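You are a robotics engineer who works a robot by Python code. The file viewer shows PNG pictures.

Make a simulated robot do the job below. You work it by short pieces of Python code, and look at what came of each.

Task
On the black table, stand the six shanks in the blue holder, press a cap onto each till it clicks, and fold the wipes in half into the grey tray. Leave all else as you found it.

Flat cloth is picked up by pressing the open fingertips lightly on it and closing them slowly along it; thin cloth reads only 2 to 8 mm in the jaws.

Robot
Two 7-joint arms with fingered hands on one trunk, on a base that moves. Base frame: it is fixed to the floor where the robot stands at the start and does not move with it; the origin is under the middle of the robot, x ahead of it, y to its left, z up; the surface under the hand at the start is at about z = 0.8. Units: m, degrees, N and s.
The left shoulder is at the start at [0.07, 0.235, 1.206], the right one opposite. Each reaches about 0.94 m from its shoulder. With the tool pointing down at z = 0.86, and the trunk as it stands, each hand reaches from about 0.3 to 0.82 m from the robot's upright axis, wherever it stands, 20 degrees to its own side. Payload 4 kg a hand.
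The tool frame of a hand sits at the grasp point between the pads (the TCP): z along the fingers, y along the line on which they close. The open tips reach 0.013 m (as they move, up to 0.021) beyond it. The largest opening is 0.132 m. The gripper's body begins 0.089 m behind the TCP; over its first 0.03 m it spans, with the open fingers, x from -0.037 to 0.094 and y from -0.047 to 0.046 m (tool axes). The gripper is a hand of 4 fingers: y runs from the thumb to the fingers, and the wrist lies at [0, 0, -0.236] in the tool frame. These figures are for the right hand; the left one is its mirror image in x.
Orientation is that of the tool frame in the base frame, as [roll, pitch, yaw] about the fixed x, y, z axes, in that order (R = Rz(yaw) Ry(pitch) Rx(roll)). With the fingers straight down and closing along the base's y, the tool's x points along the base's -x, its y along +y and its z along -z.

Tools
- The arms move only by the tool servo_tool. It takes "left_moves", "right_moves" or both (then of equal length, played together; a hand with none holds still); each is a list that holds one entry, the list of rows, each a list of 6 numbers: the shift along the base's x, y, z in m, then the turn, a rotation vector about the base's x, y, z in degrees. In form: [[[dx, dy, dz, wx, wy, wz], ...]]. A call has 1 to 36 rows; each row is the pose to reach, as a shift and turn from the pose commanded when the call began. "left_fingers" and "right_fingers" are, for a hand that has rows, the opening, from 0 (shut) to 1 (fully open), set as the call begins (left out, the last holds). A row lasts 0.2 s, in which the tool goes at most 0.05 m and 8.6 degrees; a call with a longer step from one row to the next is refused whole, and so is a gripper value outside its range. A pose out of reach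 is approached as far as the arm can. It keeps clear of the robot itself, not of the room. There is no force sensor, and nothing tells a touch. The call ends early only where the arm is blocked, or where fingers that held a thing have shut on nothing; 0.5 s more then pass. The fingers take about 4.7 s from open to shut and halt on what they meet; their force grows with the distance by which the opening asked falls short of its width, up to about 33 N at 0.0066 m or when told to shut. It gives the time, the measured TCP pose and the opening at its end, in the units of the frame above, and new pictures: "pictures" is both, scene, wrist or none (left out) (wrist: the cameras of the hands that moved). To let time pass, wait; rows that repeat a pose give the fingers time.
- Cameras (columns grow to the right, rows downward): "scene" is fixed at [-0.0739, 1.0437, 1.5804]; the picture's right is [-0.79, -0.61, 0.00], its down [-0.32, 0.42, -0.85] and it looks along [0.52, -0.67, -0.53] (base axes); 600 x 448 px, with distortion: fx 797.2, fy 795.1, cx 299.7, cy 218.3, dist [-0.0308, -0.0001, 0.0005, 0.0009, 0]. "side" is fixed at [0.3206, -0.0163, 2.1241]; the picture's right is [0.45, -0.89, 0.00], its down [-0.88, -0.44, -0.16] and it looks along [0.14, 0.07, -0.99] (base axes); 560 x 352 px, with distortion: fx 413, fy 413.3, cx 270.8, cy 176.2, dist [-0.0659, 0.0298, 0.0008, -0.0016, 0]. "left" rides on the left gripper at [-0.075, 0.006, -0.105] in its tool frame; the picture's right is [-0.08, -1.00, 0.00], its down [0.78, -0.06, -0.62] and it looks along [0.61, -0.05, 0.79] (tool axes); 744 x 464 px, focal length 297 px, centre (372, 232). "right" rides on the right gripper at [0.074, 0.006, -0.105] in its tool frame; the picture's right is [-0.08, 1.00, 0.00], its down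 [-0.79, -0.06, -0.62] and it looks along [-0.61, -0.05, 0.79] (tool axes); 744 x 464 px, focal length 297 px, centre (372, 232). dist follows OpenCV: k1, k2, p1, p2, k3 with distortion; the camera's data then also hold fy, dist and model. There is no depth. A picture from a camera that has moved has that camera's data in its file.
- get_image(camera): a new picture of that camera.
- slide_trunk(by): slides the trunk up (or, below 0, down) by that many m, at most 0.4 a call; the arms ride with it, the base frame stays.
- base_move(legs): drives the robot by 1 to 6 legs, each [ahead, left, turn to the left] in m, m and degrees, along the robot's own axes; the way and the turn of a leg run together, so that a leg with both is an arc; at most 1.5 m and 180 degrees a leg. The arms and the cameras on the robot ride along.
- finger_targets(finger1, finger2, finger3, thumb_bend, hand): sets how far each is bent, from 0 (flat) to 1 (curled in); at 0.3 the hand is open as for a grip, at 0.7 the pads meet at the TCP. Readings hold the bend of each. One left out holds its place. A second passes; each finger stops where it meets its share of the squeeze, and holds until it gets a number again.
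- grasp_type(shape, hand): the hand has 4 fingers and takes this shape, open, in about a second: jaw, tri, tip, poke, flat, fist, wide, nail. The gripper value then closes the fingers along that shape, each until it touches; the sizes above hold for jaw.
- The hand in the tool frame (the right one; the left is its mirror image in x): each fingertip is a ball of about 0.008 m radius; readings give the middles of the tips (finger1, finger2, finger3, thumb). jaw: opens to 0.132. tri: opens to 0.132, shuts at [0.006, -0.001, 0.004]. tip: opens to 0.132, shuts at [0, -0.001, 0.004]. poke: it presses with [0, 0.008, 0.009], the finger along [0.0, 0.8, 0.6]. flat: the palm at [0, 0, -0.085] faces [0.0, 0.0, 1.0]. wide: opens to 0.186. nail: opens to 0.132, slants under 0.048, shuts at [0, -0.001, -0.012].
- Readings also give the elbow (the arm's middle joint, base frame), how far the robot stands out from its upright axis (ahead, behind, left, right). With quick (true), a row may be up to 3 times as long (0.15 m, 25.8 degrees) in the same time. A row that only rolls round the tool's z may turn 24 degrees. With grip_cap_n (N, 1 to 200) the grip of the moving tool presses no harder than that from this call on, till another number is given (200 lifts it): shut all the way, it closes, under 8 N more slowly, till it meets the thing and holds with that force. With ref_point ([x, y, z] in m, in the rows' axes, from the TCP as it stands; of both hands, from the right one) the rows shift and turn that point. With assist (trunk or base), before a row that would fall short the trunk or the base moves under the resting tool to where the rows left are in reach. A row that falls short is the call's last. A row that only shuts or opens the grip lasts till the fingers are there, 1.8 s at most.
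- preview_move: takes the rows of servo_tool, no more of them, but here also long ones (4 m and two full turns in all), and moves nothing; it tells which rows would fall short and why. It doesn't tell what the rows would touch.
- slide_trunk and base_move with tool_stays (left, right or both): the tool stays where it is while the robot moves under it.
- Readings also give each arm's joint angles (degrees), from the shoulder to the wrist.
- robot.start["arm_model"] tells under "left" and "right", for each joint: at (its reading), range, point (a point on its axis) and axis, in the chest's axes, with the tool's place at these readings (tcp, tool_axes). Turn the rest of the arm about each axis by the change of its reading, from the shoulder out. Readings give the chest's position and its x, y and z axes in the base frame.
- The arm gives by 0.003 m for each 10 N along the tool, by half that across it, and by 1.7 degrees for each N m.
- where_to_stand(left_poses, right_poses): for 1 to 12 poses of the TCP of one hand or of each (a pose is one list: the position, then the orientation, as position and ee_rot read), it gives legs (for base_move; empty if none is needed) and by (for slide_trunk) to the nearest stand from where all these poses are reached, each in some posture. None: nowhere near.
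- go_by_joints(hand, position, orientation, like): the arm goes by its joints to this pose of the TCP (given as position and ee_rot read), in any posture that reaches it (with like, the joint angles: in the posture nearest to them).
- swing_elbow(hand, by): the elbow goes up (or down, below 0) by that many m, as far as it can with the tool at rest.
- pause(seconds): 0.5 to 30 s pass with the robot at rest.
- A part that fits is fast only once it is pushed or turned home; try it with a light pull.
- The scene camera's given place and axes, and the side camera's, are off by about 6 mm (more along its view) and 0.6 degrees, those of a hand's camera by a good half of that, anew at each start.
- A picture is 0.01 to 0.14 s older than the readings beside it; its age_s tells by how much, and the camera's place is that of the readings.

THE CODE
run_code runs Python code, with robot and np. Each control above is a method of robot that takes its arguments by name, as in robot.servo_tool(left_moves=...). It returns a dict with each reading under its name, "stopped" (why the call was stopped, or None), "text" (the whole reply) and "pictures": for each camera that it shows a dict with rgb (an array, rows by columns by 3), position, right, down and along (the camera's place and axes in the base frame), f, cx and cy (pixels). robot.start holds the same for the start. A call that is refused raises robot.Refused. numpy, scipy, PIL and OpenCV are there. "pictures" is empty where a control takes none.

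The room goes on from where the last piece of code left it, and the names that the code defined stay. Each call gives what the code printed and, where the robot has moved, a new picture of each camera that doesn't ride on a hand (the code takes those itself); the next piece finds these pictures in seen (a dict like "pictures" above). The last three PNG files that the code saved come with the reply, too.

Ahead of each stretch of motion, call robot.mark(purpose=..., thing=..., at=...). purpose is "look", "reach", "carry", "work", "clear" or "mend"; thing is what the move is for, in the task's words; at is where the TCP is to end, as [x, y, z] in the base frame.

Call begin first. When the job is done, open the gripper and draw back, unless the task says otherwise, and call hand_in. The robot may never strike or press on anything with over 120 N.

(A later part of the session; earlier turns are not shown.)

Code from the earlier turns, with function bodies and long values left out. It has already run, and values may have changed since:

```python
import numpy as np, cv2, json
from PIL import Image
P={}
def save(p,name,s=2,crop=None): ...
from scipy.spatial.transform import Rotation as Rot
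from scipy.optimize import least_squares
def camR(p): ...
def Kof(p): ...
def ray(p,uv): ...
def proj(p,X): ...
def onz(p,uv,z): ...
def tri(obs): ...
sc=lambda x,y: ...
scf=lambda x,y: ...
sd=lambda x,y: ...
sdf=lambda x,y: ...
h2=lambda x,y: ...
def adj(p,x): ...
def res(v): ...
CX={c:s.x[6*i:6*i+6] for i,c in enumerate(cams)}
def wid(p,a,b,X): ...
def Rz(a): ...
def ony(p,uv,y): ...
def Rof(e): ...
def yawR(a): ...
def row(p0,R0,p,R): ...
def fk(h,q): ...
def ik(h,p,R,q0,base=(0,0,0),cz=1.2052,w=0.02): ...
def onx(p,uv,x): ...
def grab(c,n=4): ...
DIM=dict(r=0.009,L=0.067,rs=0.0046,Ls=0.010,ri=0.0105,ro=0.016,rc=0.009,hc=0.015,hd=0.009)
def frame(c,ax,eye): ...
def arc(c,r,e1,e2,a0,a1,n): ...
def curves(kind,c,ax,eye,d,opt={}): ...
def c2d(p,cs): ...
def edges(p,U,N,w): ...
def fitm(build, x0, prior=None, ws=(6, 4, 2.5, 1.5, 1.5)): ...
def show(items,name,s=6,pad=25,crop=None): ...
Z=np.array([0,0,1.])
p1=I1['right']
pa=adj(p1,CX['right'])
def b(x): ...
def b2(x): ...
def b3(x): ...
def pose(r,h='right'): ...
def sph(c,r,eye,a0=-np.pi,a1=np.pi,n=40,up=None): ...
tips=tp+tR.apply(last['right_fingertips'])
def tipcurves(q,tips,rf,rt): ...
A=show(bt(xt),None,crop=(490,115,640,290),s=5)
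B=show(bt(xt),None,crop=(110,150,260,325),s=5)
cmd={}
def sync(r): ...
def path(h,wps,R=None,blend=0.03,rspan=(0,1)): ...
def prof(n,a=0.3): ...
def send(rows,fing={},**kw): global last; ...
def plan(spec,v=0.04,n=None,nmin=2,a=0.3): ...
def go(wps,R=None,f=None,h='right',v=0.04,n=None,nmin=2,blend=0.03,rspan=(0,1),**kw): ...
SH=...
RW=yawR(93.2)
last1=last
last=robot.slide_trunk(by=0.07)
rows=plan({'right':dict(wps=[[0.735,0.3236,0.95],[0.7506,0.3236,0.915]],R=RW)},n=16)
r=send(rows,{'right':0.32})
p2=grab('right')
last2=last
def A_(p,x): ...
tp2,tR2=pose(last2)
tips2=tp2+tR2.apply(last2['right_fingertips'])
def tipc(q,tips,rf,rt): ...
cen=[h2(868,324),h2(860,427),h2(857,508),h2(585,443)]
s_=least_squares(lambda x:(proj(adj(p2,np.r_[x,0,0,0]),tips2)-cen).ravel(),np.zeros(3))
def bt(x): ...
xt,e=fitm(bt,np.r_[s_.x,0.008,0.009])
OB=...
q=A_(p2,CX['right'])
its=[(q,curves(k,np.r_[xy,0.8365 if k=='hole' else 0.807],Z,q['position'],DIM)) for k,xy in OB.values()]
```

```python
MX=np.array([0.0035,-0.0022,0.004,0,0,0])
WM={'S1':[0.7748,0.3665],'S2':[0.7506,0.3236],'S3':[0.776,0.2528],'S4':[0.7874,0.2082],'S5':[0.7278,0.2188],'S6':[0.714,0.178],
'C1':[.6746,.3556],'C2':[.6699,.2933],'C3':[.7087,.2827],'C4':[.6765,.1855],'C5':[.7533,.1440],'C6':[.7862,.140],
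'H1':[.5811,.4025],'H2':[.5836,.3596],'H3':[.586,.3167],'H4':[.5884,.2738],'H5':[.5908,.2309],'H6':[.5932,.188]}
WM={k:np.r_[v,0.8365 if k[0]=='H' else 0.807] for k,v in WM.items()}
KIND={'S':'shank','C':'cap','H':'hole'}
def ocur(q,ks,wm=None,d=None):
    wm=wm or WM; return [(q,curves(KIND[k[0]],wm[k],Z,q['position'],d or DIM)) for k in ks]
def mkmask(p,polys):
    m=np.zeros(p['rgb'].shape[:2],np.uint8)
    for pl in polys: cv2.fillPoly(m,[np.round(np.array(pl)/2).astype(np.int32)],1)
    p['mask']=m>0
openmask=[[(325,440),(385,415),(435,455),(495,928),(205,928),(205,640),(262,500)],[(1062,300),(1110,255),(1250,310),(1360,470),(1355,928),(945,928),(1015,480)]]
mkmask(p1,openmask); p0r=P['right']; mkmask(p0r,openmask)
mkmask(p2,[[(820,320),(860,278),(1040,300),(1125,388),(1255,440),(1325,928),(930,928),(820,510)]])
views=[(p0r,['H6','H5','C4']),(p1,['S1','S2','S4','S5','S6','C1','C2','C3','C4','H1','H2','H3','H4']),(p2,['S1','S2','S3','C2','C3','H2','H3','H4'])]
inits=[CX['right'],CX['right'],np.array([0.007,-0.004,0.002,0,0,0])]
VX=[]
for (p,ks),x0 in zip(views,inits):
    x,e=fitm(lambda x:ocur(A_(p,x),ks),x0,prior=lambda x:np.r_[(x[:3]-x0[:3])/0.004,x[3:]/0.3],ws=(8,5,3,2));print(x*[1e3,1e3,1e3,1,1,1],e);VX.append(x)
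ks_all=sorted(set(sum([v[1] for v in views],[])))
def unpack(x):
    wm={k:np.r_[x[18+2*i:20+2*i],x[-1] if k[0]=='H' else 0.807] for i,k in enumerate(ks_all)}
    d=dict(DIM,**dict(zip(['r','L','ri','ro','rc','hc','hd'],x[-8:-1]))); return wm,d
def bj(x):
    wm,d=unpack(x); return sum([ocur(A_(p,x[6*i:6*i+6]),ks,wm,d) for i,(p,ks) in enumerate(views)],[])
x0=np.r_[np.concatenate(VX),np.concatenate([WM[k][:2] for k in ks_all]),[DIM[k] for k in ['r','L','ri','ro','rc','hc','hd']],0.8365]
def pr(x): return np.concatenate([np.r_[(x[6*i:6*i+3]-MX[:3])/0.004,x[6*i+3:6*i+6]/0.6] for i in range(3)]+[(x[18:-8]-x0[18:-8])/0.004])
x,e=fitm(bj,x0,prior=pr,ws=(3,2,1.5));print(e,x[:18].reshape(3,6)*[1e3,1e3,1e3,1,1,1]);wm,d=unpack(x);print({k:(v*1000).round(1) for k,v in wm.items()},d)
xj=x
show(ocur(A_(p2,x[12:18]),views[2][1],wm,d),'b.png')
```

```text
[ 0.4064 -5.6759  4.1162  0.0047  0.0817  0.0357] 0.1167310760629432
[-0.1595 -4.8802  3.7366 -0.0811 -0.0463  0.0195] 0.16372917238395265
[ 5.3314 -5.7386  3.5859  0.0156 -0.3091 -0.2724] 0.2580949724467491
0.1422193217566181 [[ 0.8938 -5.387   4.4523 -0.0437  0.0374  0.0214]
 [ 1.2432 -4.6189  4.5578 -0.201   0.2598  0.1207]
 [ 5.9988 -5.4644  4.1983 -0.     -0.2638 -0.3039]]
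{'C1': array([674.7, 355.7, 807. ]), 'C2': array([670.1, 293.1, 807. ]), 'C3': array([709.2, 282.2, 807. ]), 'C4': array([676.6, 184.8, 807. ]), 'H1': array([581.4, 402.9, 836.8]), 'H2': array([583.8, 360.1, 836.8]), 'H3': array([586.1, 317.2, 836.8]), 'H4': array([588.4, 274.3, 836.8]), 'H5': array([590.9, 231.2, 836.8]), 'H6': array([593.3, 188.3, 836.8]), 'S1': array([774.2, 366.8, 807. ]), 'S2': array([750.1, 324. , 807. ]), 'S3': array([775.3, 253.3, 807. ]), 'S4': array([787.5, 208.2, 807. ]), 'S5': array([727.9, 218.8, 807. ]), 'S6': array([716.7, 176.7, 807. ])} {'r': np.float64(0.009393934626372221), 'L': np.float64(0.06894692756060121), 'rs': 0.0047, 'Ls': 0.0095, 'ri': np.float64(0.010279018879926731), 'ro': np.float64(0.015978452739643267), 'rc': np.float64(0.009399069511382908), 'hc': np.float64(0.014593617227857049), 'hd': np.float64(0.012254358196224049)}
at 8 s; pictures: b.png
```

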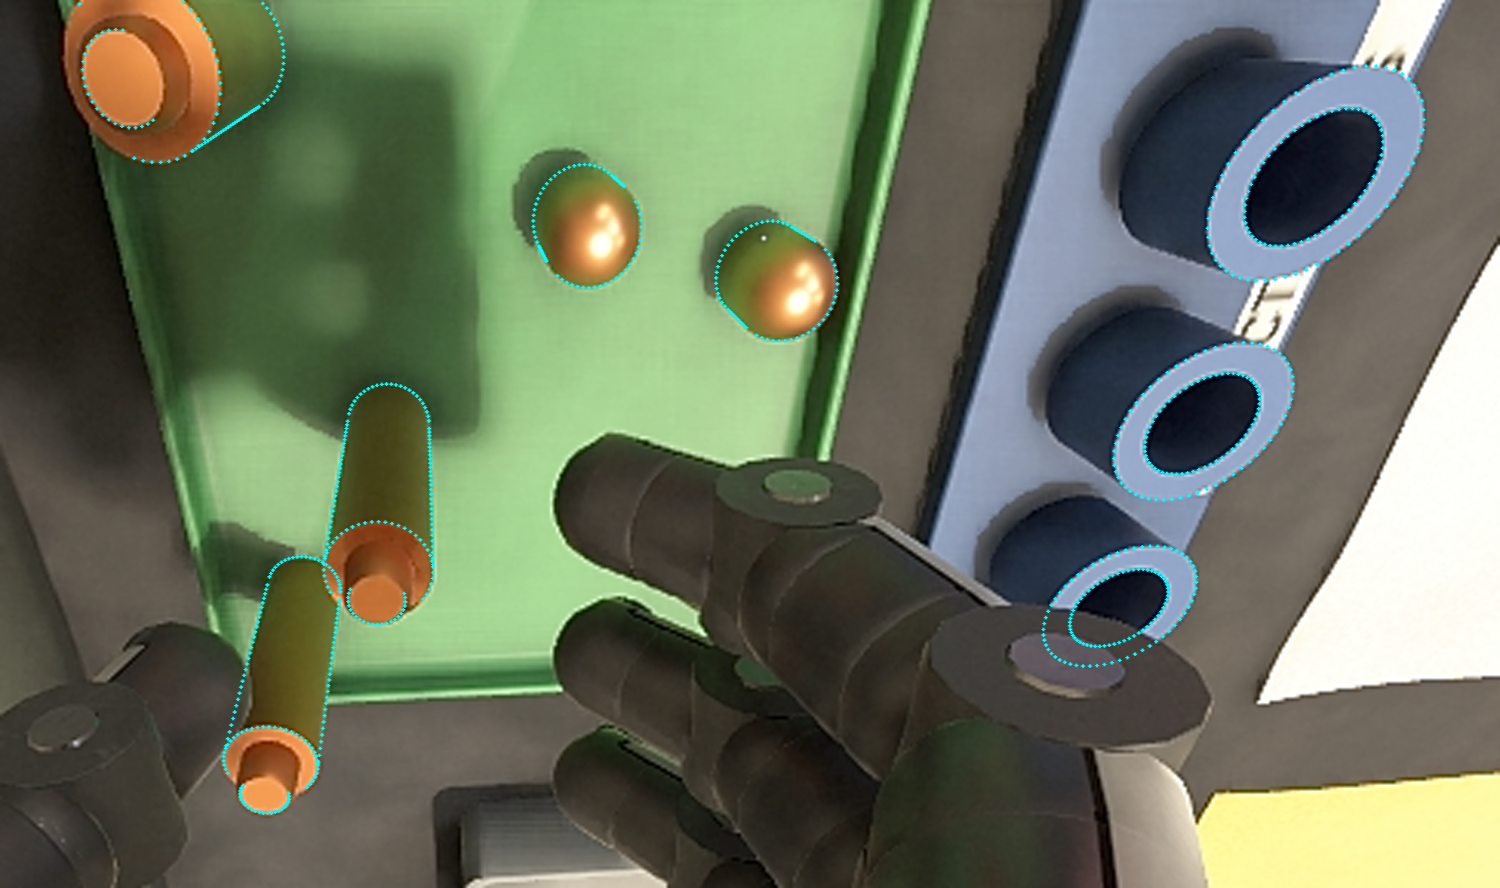

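```python
WM.update(wm); DIM.update(r=0.00935,L=0.0689,ri=0.0103,rc=0.00935,hc=0.0155,hd=0.0112)
def nomask(p): return {k:v for k,v in p.items() if k!='mask'}
tn=np.array([[0.023,0.0742,0.005],[0,0.0742,0.005],[-0.023,0.0742,0.005],[0,-0.0757,0.004]])
tn2=np.array([[0.023,0.029,0.0047],[0,0.029,0.0047],[-0.023,0.029,0.0047],[0,-0.0311,0.0035]])
tp1,tR1=pose(last1)
def tipc(q,tips,rf,rt,f=0.7,dn=0):
    e=q['position'];up=-camR(q)[0]
    return [sph(tips[i],rf,e,-f,f,20,up=up+dn*camR(q)[1]) for i in range(3)]+[sph(tips[3],rt,e,-f,f,25,up=-up-0.4*camR(q)[1])]
MR=np.array([-0.08,0.0,-0.05])
def bt(x):
    qa=nomask(A_(p1,np.r_[x[:3],MR]));qb=nomask(A_(p2,np.r_[x[:3],MR]))
    return [(qa,tipc(qa,tp1+tR1.apply(tn),x[3],x[4],0.6,-0.3)),(qb,tipc(qb,tp2+tR2.apply(tn2),x[3],x[4]))]
xt,e=fitm(bt,np.r_[0.0035,-0.0022,0.005,0.008,0.009]);print(xt*1000,e); show(bt(xt)[1:],'a.png',s=4)
MX=np.r_[xt[:3],MR]
def truetool(p,r,x,h='right'):
    tp,tR=pose(r,h); qm=adj(p,MX); qf=adj(p,x); dR=Rot.from_matrix(camR(qf).T@camR(qm))
    return qf['position']+dR.apply(tp-qm['position']), dR*tR
tt,tr=truetool(p2,last2,xj[12:18]); print(tt,tt-tp2,np.degrees((tr*RW.inv()).as_rotvec()))
qm=adj(p2,MX)
def tool_onx(uv,x):
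    o,v=ray(qm,uv);o=tR2.inv().apply(o-tp2);v=tR2.inv().apply(v);return o+v*(x-o[0])/v[0]
for n,uv,x in [('thumb j2',(320,612),0.012),('thumb j2 outer',(236,655),0.012),('thumb j3',(505,473),0.011),('f1 j3',(983,316),0.033),('f1 j2',(1157,431),0.034),('f1 j2 outer',(1252,455),0.034),('thumb link',(226,920),0.005)]: print(n,tool_onx(h2(*uv),x))
qf=adj(p2,xj[12:18])
print('skirt foot',onz(qf,h2(352,0),0.8034),onz(qf,h2(500,400),0.8034),onz(qf,h2(655,798),0.8034))
print('skirt top',onz(qf,h2(0,35),0.903),onz(qf,h2(345,545),0.903),'wall',onz(qf,h2(0,135),0.903),onz(qf,h2(320,560),0.903))
```

```text
[ 2.6259 -2.7173  5.9472  9.0055  9.068 ] 0.27035493557186807
[0.7446 0.3198 0.9168] [-0.004  -0.003  -0.0002] [-0.0292  0.6562  0.0618]
thumb j2 [ 0.012  -0.0537 -0.0467]
thumb j2 outer [ 0.012  -0.0612 -0.053 ]
thumb j3 [ 0.011 -0.038 -0.017]
f1 j3 [ 0.033   0.0412 -0.0147]
f1 j2 [ 0.034   0.0488 -0.0469]
f1 j2 outer [ 0.034   0.0553 -0.0517]
thumb link [ 0.005  -0.0481 -0.0792]
skirt foot [0.848  0.2443 0.8034] [0.8425 0.375  0.8034] [0.8209 0.7487 0.8034]
skirt top [0.8521 0.2485 0.903 ] [0.8476 0.3578 0.903 ] wall [0.8626 0.2616 0.903 ] [0.8568 0.3633 0.903 ]
at 8 s; pictures: a.png
```

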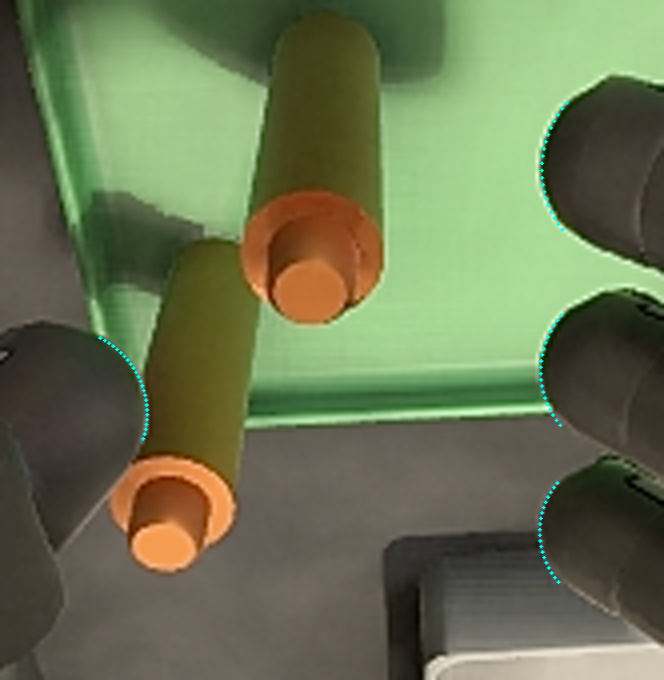

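```python
def shift(d,R=None,**kw): return go([cmd['right'][0]+np.array(d)],R=R,**kw)
tgt=np.r_[WM['S2'][:2],0.864]+RW.apply([0,0.001,0]); dl=tgt-tt; print(dl)
Rn=RW*tr.inv()*cmd['right'][1]
c0=cmd['right'][0]
go([c0+[dl[0],dl[1],-0.02],c0+dl],R=Rn,v=0.02,blend=0.015)
p3=grab('right');last3=last
def fitcam(p,ks,x0,extra=None,ws=(6,4,2.5,1.5)):
    return fitm(lambda x:ocur(A_(p,x),ks),x0,prior=lambda x:np.r_[(x[:3]-x0[:3])/0.003,(x[3:]-x0[3:])/0.2],ws=ws)
mkmask(p3,[[(820,320),(860,278),(1040,300),(1125,388),(1255,440),(1325,928),(930,928),(820,510)],[(580,402),(630,440),(585,570),(455,690),(495,928),(220,928),(232,640),(450,480)]])
ks=['S2','S3','C2','C3','H3','H4']
x,e=fitcam(p3,ks,xj[12:18]);print(x*[1e3,1e3,1e3,1,1,1],e);x3=x
tt,tr=truetool(p3,last3,x);print(tt,np.degrees((tr*RW.inv()).as_rotvec()),'shank in tool',tr.inv().apply(WM['S2']+[0,0,0.055]-tt))
show(ocur(A_(p3,x),ks),'a.png',crop=(150,0,744,400))
```

```text
[ 0.0045  0.0041 -0.0528]
right t 9.5 pos [0.7529 0.3258 0.8642] err mm [-2.2 -1.9  2. ] rot [-0.1  0.1  0.1] w 0.0423
[ 6.4543 -5.526   3.9932 -0.0086 -0.2659 -0.3321] 0.21655200464886112
[0.7484 0.3226 0.864 ] [ 0.0135 -0.223  -0.0577] shank in tool [-0.0013 -0.0017  0.002 ]
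at 9 s; pictures: scene, side, a.png
```

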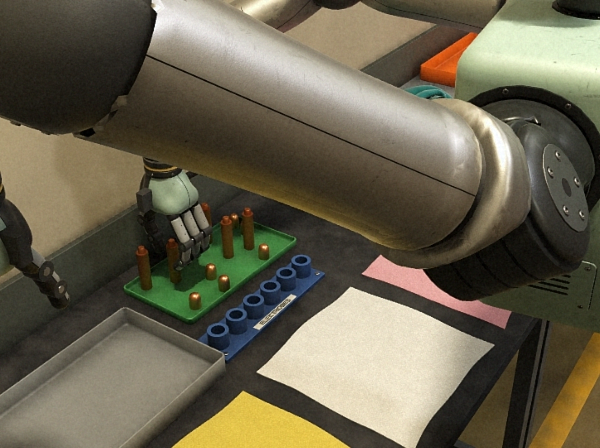

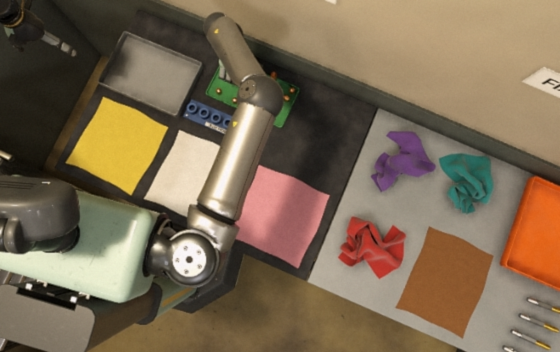

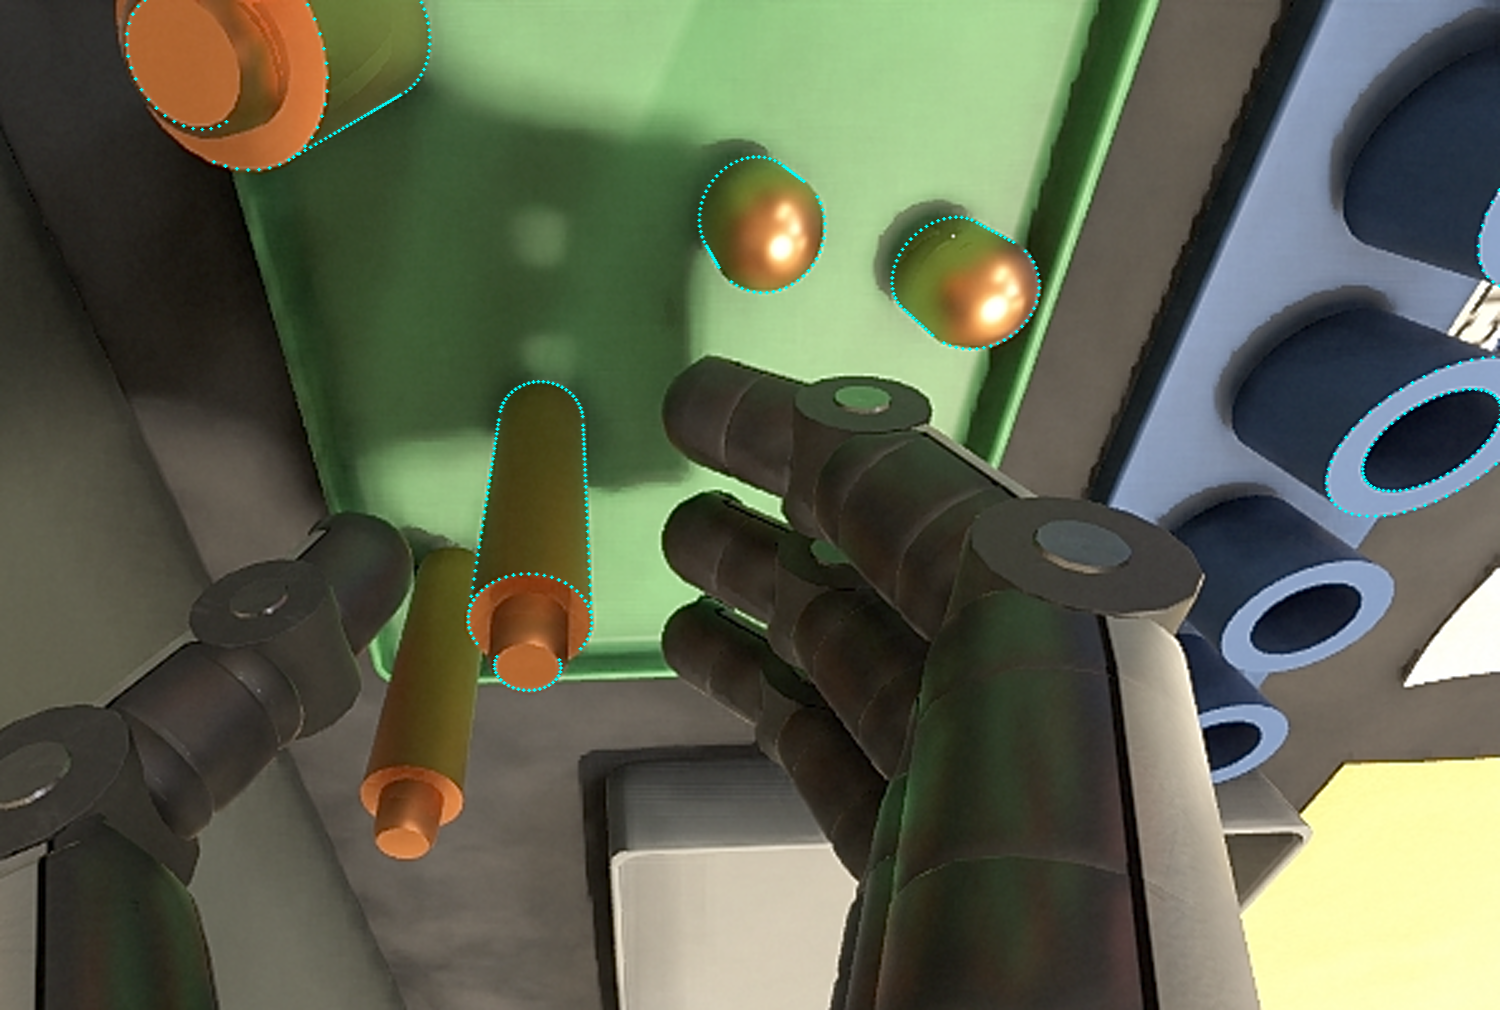

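```python
last=robot.finger_targets(hand='right',finger2=0.7,thumb_bend=0.7)
print({k:last[k] for k in ['clock','stopped','right_position','right_gripper_width','right_bend','right_fingertips']})
p4=grab('right');last4=last
pinchmask=[[(820,320),(860,278),(1040,300),(1125,388),(1255,440),(1325,928),(930,928),(820,510),(765,455),(765,400),(820,385)],[(620,398),(675,430),(660,500),(600,590),(455,720),(495,928),(220,928),(232,640),(470,470)]]
mkmask(p4,pinchmask)
def axv(t): return Rot.from_rotvec(np.radians([t[0],t[1],0])).apply(Z)
x,e=fitcam(p4,['S3','C2','C3','H3','H4'],x3);x4=x;q=A_(p4,x);print(x*[1e3,1e3,1e3,1,1,1],e)
y,e=fitm(lambda y:[(q,curves('shank',y[:3],axv(y[3:]),q['position'],DIM))],np.r_[WM['S2'],0,0],ws=(5,3,2,1.5));print(y*[1e3,1e3,1e3,1,1],e,WM['S2'])
show([(q,curves('shank',y[:3],axv(y[3:]),q['position'],DIM))],'a.png',crop=(230,100,530,330))
```

```text
{'clock': 11.2, 'stopped': None, 'right_position': [0.7527, 0.3262, 0.8633], 'right_gripper_width': 0.0258, 'right_bend': [0.58, 0.58, 0.58, 0.72], 'right_fingertips': [[0.0227, 0.0294, 0.0051], [-0.0002, 0.0255, 0.0097], [-0.0229, 0.0289, 0.0045], [0.0005, -0.0053, 0.0018]]}
[ 6.7935 -5.4531  3.6834  0.031  -0.164  -0.2706] 0.2073255783937351
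[752.4773 328.8405 792.966   -6.4286  -0.6565] 0.19018796711711877 [0.7501 0.324  0.807 ]
at 11 s; pictures: scene, side, a.png
```

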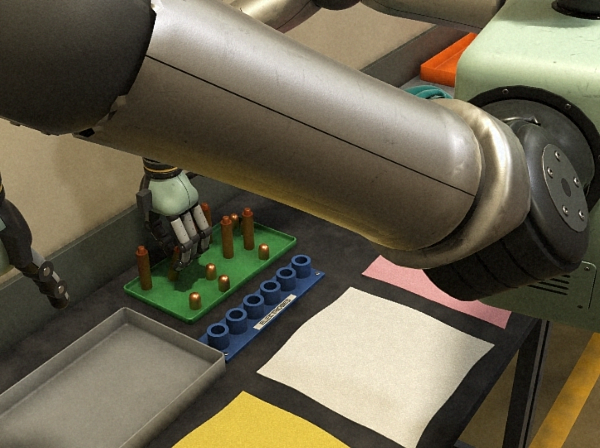

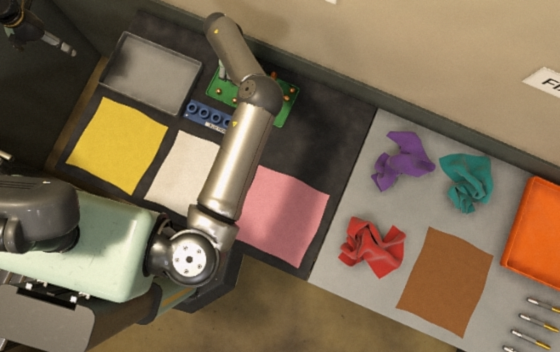

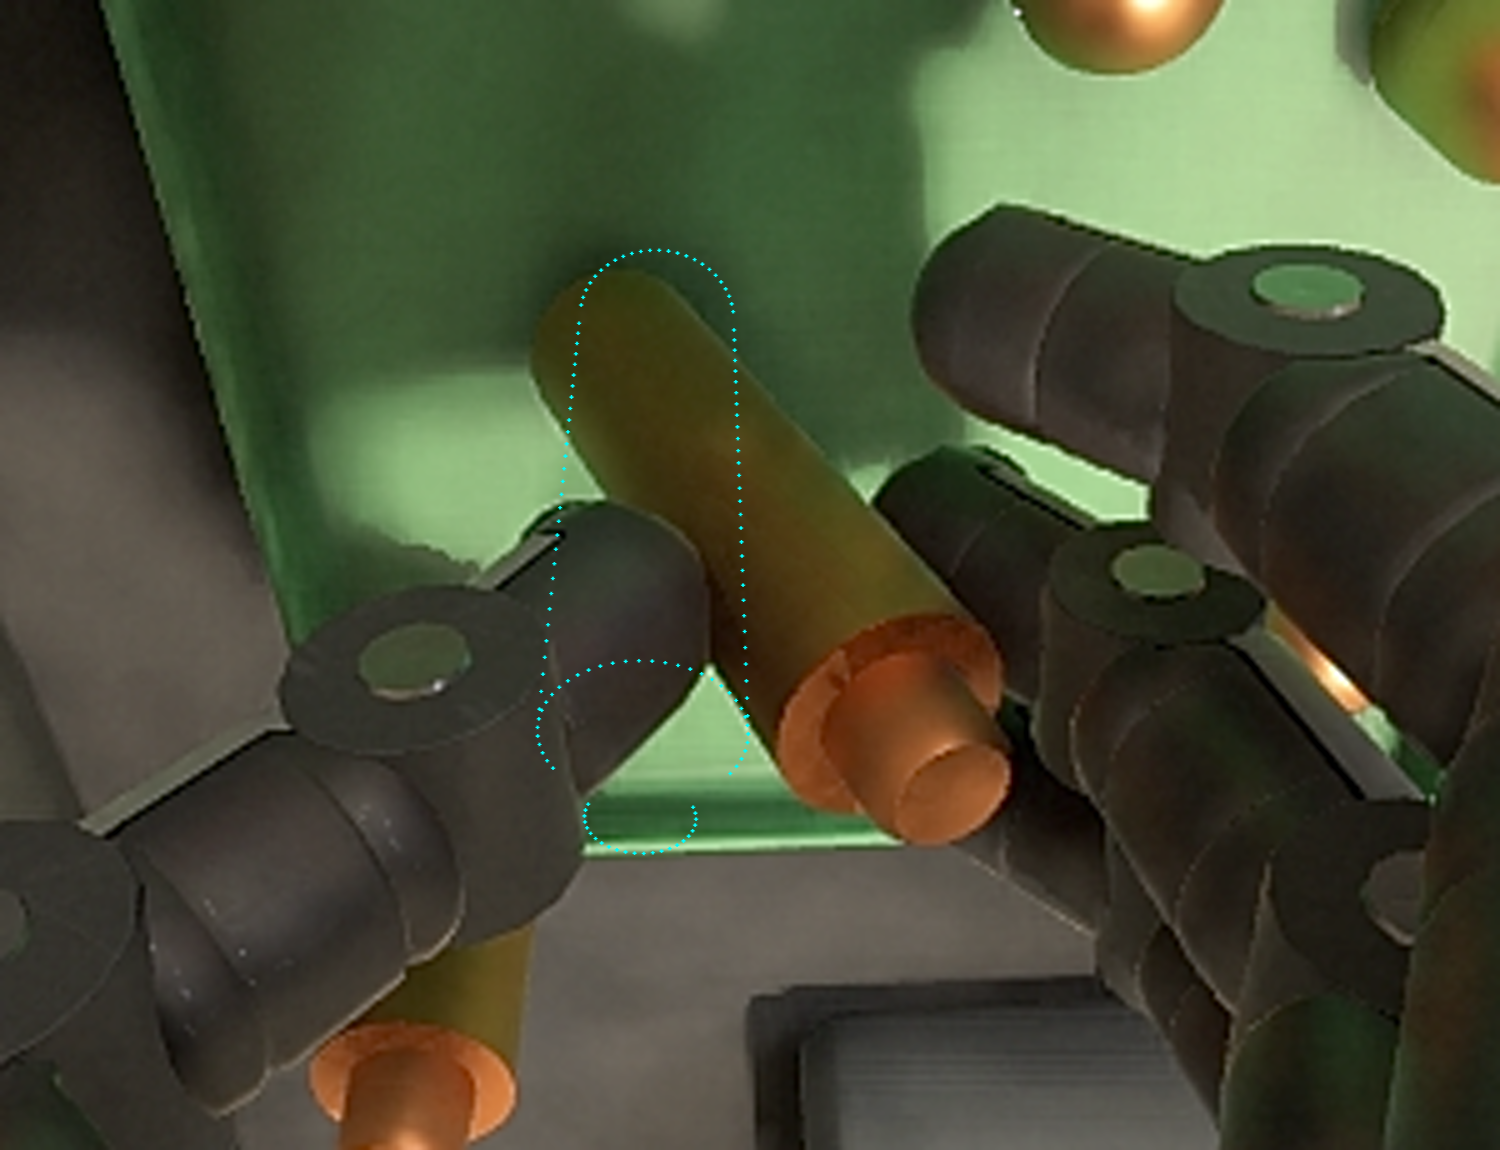

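```python
p4.pop('mask');mkmask(p4,[[(820,320),(860,278),(1040,300),(1125,388),(1255,440),(1325,928),(930,928),(870,500),(860,440),(805,395)],[(690,395),(745,425),(745,470),(690,560),(455,720),(495,928),(220,928),(232,640),(560,450)]])
q=A_(p4,x4)
def shc(q,y,**opt): return [(q,curves('shank',y[:3],axv(y[3:5]),q['position'],DIM,opt))]
top=(230+955/5,100+795/5); bot=(230+615/5,100+340/5)
s_=least_squares(lambda y:np.r_[proj(q,y[:3]+axv(y[3:])*0.0784)[0]-top,proj(q,y[:3])[0]-bot,(y[2]-0.8097)*1e3],np.r_[WM['S2'],0,-15]);print(s_.x)
y,e=fitm(lambda y:shc(q,y),s_.x,ws=(5,3,2,1.5));print(y*[1e3,1e3,1e3,1,1],e)
show(shc(q,y),'a.png',crop=(230,100,530,330))
tt,tr=truetool(p4,last4,x4); print('in tool',tr.inv().apply(y[:3]-tt),tr.inv().apply(axv(y[3:])))
```

```text
[  0.7563   0.3233   0.8097  -0.6396 -21.4569]
[756.4057 323.8736 811.2923   0.9258 -21.1019] 0.23163386583463702
in tool [-0.0005 -0.008   0.0522] [-0.0044  0.3547 -0.935 ]
at 11 s; pictures: a.png
```

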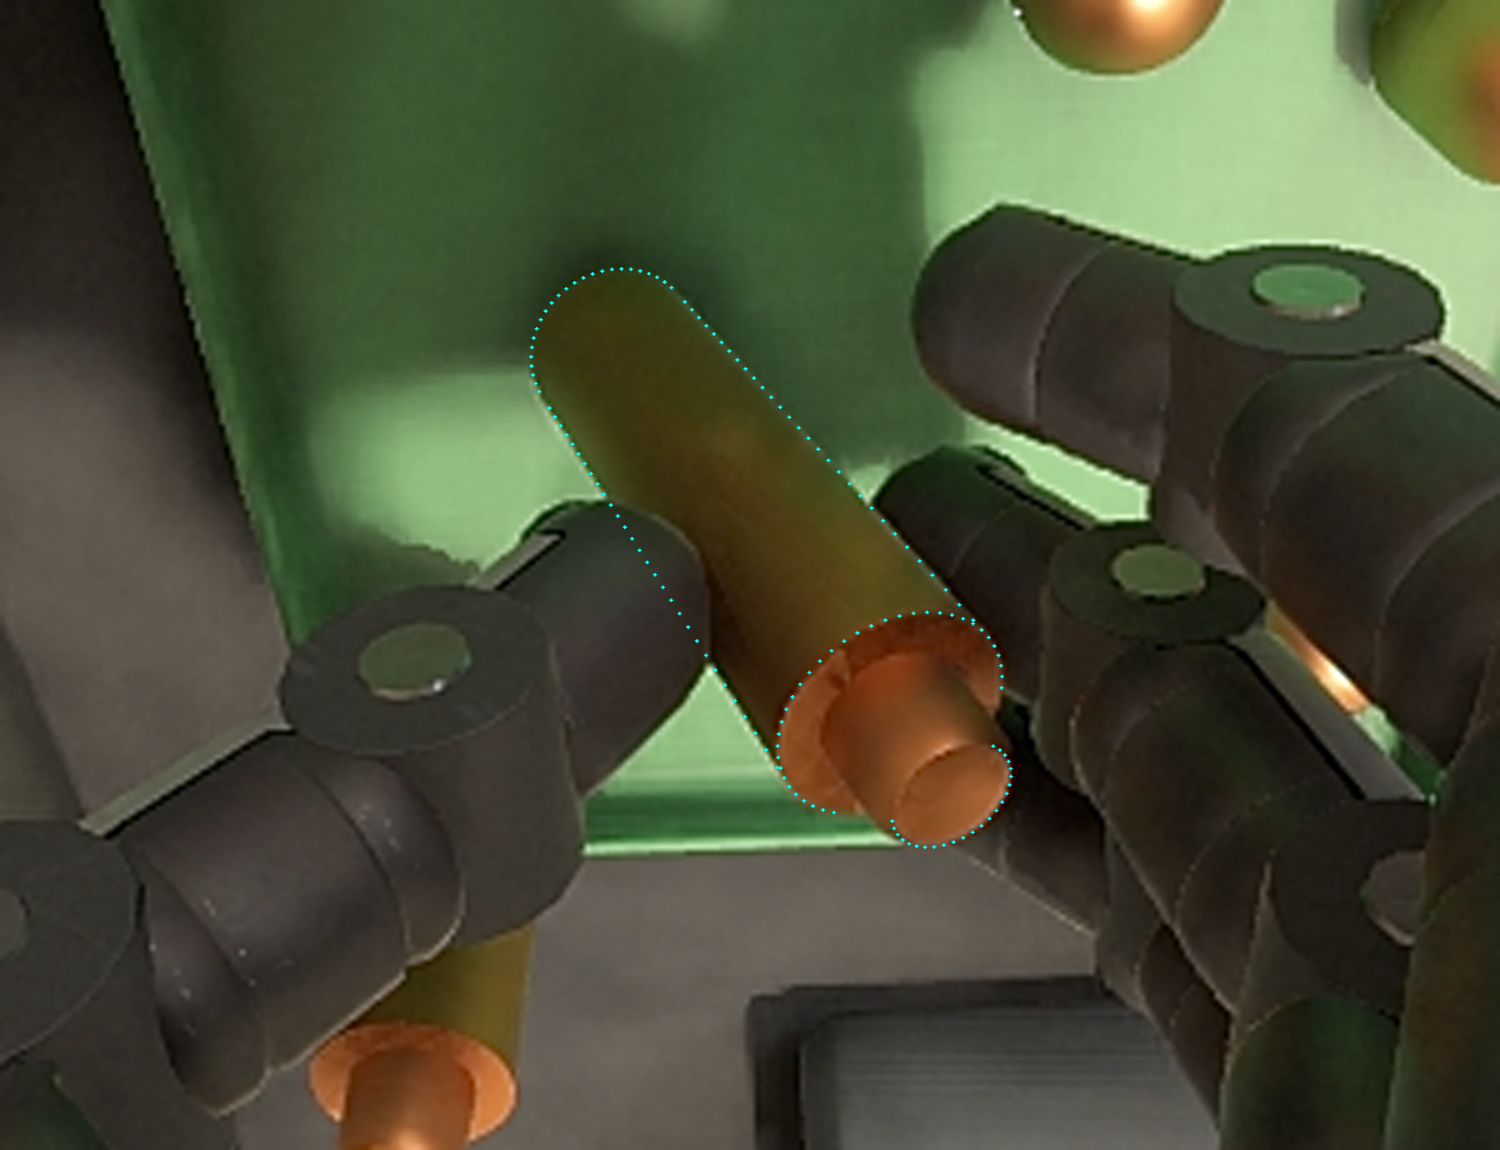

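```python
def align(a,b=Z):
    v=np.cross(a,b);s=np.linalg.norm(v); return Rot.from_rotvec(v/(s+1e-12)*np.arctan2(s,a@b))
def target_for(tt,Pw,dR,Pt):
    # new commanded TCP so that the held point Pw goes to Pt while the hand turns by dR
    return cmd['right'][0]+(Pt-dR.apply(Pw-tt))-tt, dR*cmd['right'][1]
dR=align(axv(y[3:]))
pt,Rt=target_for(tt,y[:3],dR,WM['H1']+[0,0,0.016]); print(pt)
c0=cmd['right'][0]
rows=plan({'right':dict(wps=[c0+[0,0,0.06],pt+[0,0,0.02],pt],R=Rt,rspan=(0.15,0.9),blend=[0.03,0.02])},v=0.035)
pv=robot.preview_move(right_moves=[[list(x) for x in rows['right']]])['text'];print(pv)
if pv.startswith('every'):
    robot.mark(purpose='carry',thing='shank',at=list(pt-[0,0,0.04]))
    held=(tr.inv().apply(y[:3]-tt),tr.inv().apply(axv(y[3:])))
    send(rows); print(last['right_fingertips'])
    p5=grab('right');last5=last;save(p5,'a.png')
```

```text
[0.5994 0.4076 0.9032]
every row is in reach
right fingertips at the last pose, as now bent (base frame): [[0.57, 0.382, 0.91], [0.571, 0.405, 0.904], [0.568, 0.428, 0.911], [0.602, 0.406, 0.901]]
right t 14.1 pos [0.5981 0.4064 0.9045] err mm [-1.3 -1.2  1.3] rot [-0.1  0.1  0.2] w 0.0258
[[0.0227, 0.0294, 0.0051], [-0.0002, 0.0255, 0.0097], [-0.0229, 0.0289, 0.0045], [0.0005, -0.0053, 0.0018]]
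at 14 s; pictures: scene, side, a.png
```

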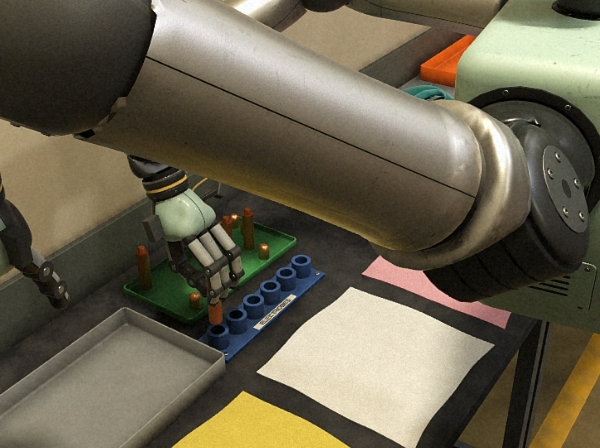

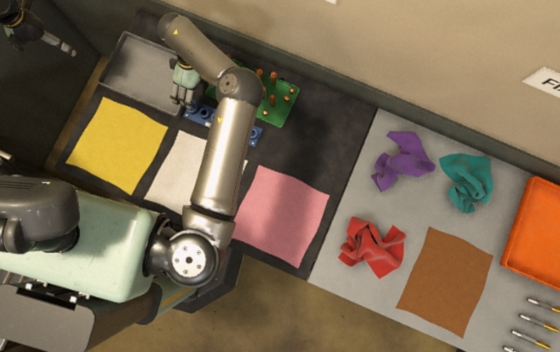

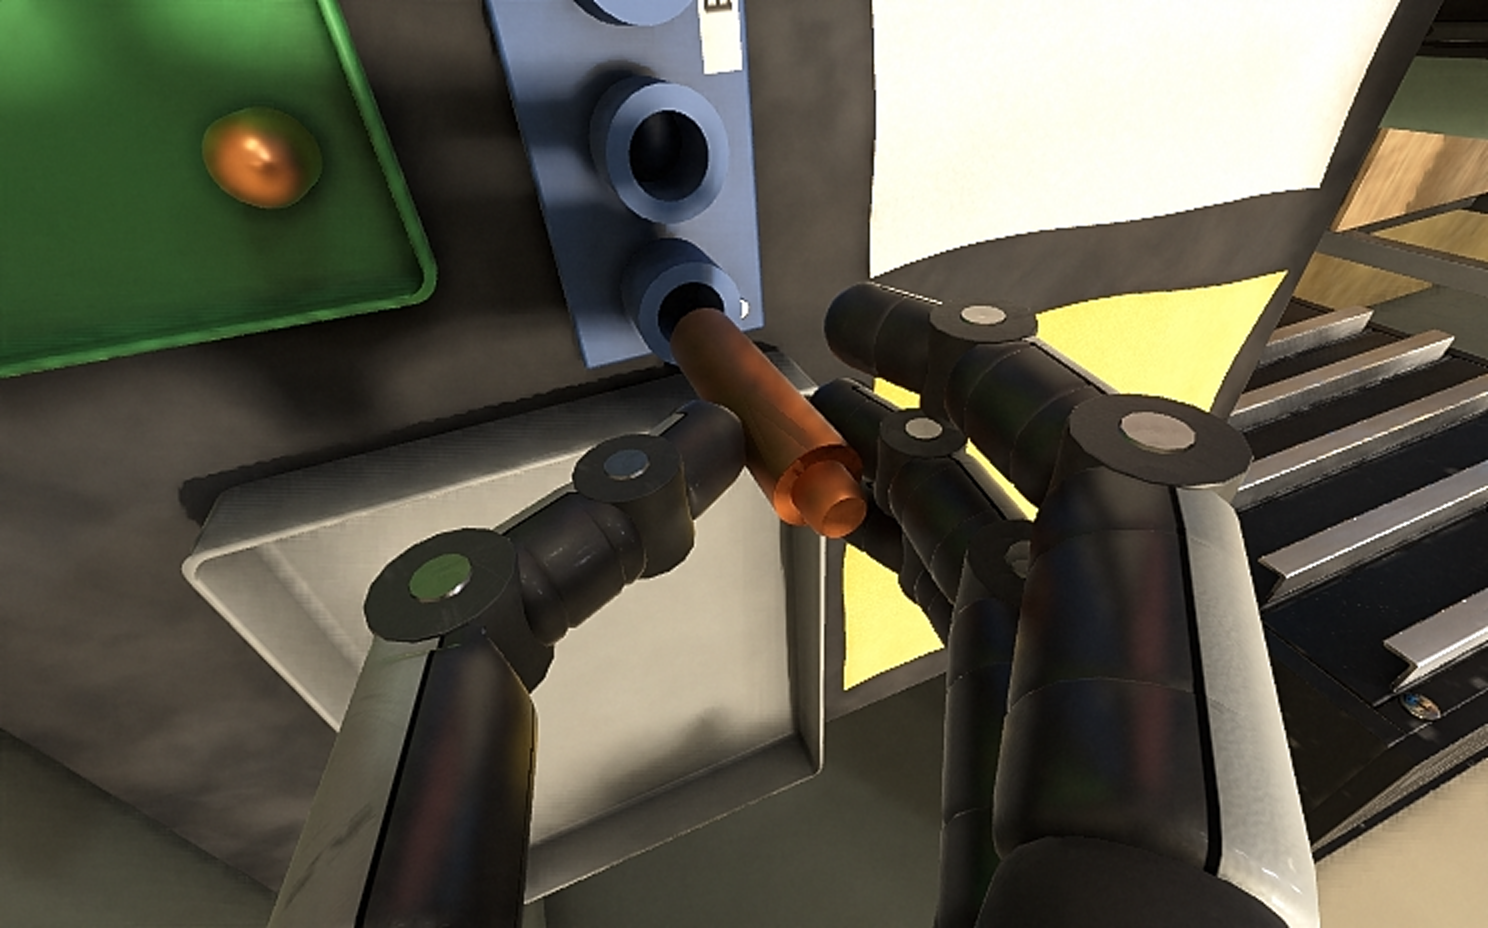

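```python
def hullmask(p,items,dil=3):
    m=np.zeros(p['rgb'].shape[:2],np.uint8)
    for q,cs in items:
        U=c2d(q,cs)[0]; cv2.fillConvexPoly(m,cv2.convexHull(np.round(U).astype(np.int32)),1)
    return cv2.dilate(m,np.ones((2*dil+1,2*dil+1),np.uint8))>0
fm=p4['mask']
def measure_held(p,r,ks,x0,held,fm,kind='shank',name='a.png',opt={},tiltprior=3.0,posprior=0.004):
    tt,tr=truetool(p,r,x0); q=A_(p,x0)
    y0=np.r_[tt+tr.apply(held[0]),0,0]; a=tr.apply(held[1]); y0[3:]=np.degrees(align(Z,a).as_rotvec())[:2]
    cv=lambda q,y:[(q,curves(kind,y[:3],axv(y[3:5]),q['position'],DIM,opt))]
    p['mask']=fm|hullmask(p,cv(q,y0))
    x,e=fitcam(p,ks,x0,ws=(8,5,3,1.5)); 
    tt,tr=truetool(p,r,x); q=A_(p,x); q['mask']=fm
    y0=np.r_[tt+tr.apply(held[0]),np.degrees(align(Z,tr.apply(held[1])).as_rotvec())[:2]]
    y,e2=fitm(lambda y:cv(q,y),y0,prior=lambda y:np.r_[(y[:3]-y0[:3])/posprior,(y[3:]-y0[3:])/tiltprior]*0.3,ws=(6,4,2.5,1.5))
    print('cam',(x*[1e3,1e3,1e3,1,1,1]).round(2),round(e,2),'| held',(y*[1e3,1e3,1e3,1,1]).round(1),round(e2,2),'| in tool',(tr.inv().apply(y[:3]-tt)*1e3).round(1),tr.inv().apply(axv(y[3:])).round(3))
    if name: show(cv(q,y)+ocur(q,ks),name,crop=(240,10,500,310))
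    return x,y,tt,tr
x5,y,tt,tr=measure_held(p5,last5,['H1','H2','H3','C1'],x4,held,fm)
print(WM['H1'])
```

```text
cam [ 5.98 -5.89  4.52  0.02 -0.39 -0.25] 0.15 | held [583.2 402.9 853.8  -0.   -0.5] 0.21 | in tool [ 0.  -8.5 52. ] [-0.005  0.367 -0.93 ]
[0.5814 0.4029 0.8368]
at 14 s; pictures: a.png
```

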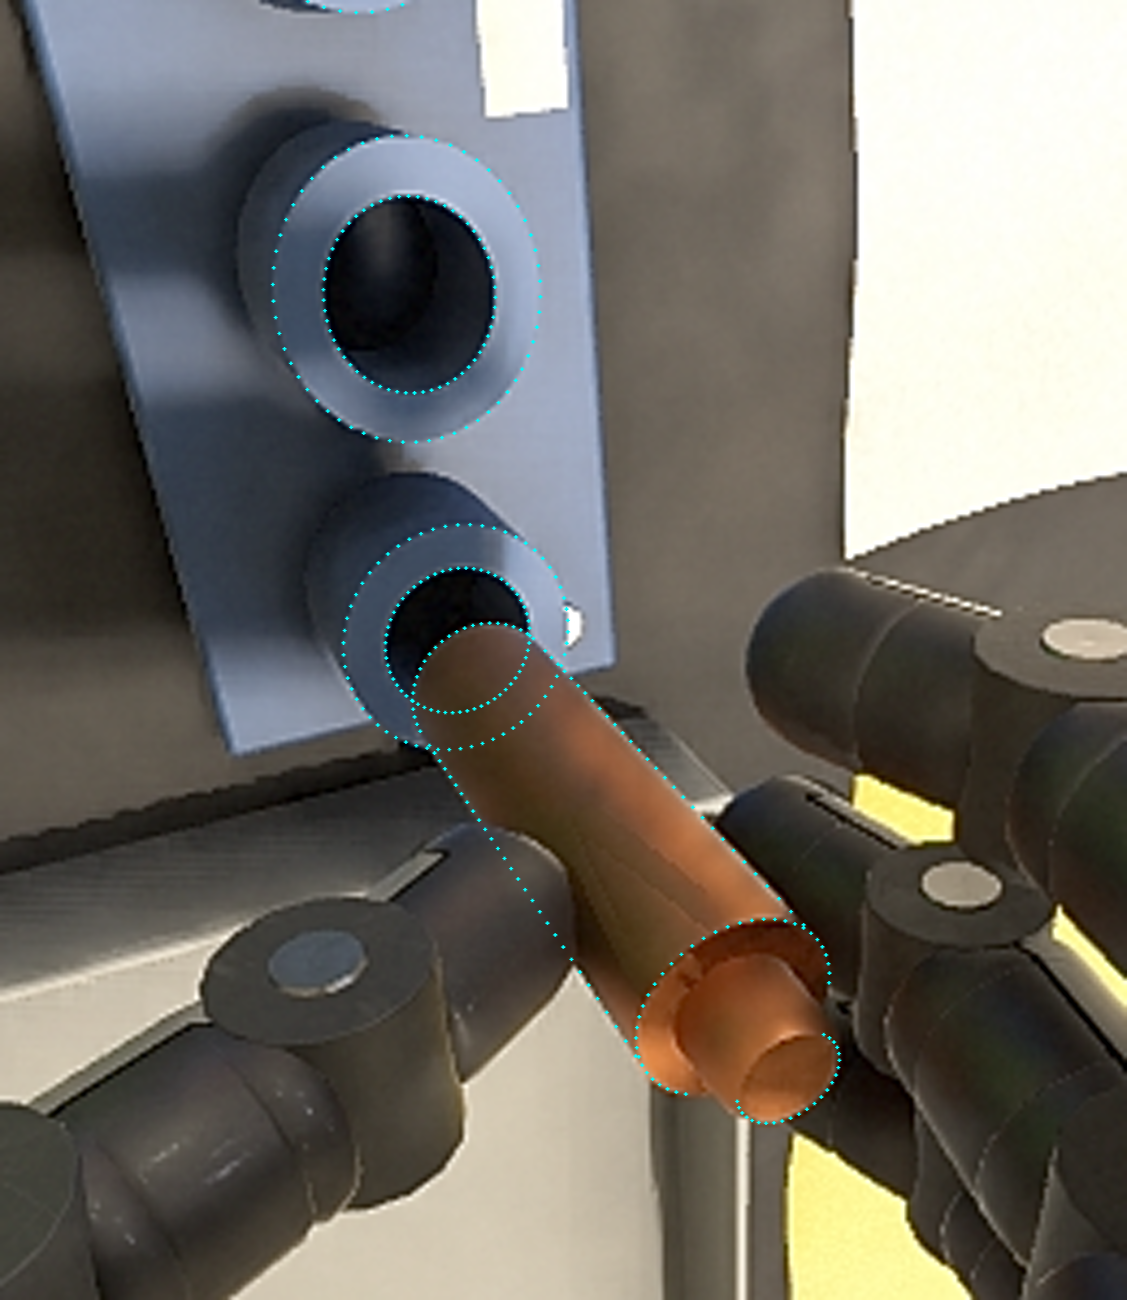

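```python
held=(tr.inv().apply(y[:3]-tt),tr.inv().apply(axv(y[3:])))
pt,Rt=target_for(tt,y[:3],align(axv(y[3:])),WM['H1']+[0,0,0.002])
c0=cmd['right'][0]
go([np.r_[pt[:2],c0[2]-0.005],pt],R=Rt,n=3,blend=0.004)
p6=grab('right');last6=last
x6,y,tt,tr=measure_held(p6,last6,['H1','H2','H3','C1'],x5,held,fm)
```

```text
right t 15.1 pos [0.5963 0.4063 0.8892] err mm [-1.8 -1.3  1.1] rot [ 0.1 -0.1  0.2] w 0.0258
cam [ 6.2  -5.8   4.53  0.01 -0.38 -0.23] 0.17 | held [582.5 401.1 838.6  -1.3  -1.5] 0.17 | in tool [ 2.1 -9.8 51.5] [-0.034  0.386 -0.922]
at 15 s; pictures: scene, side, a.png
```

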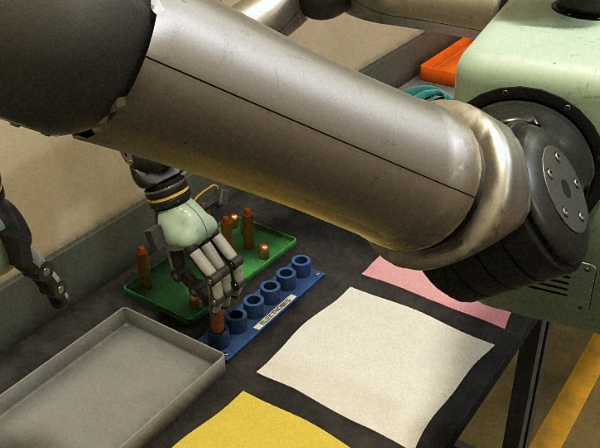

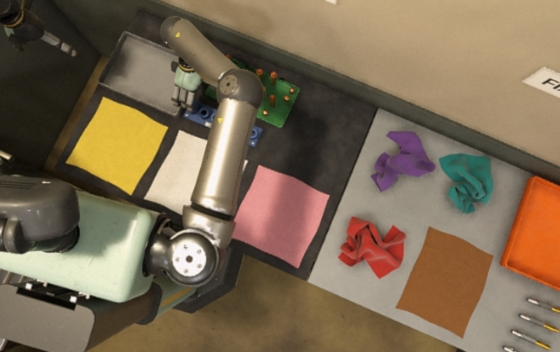

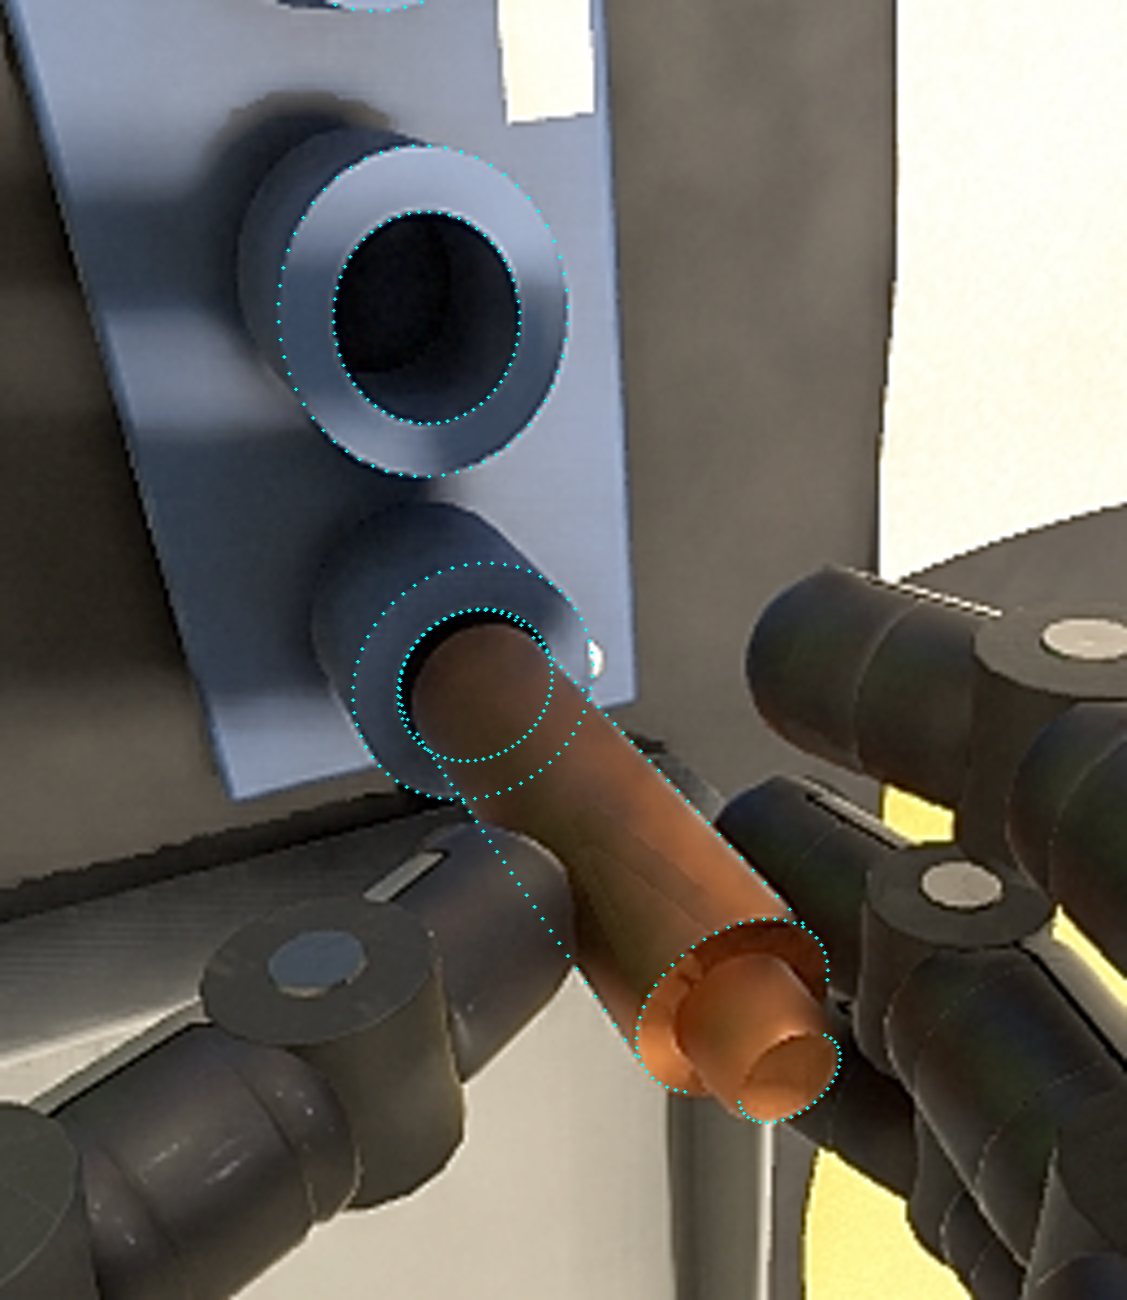

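```python
Pw=tt+tr.apply(held[0]); a=tr.apply(held[1]); print((Pw-WM['H1'])*1e3,a)
if np.linalg.norm((Pw-WM['H1'])[:2])<0.0008:
    d=WM['H1']-Pw
    shift([d[0],d[1],0.8125-Pw[2]],n=5)
    p7=grab('right');last7=last
    x7,y,tt,tr=measure_held(p7,last7,['H1','H2','H3','C1'],x6,held,fm,opt=dict(bottom=False,span=(0.03,0.067)))
```

```text
[-0.4186  0.2037  1.8543] [-0.0041 -0.0045  1.    ]
right t 16.4 pos [0.5972 0.4056 0.8637] err mm [-1.3 -1.8  1.7] rot [0.1 0.  0.1] w 0.0258
cam [ 6.31 -5.77  4.54  0.04 -0.45 -0.23] 0.18 | held [582.7 400.8 813.3  -1.2  -1.2] 0.15 | in tool [ 1.8 -9.6 51.5] [-0.032  0.383 -0.923]
at 16 s; pictures: scene, side, a.png
```

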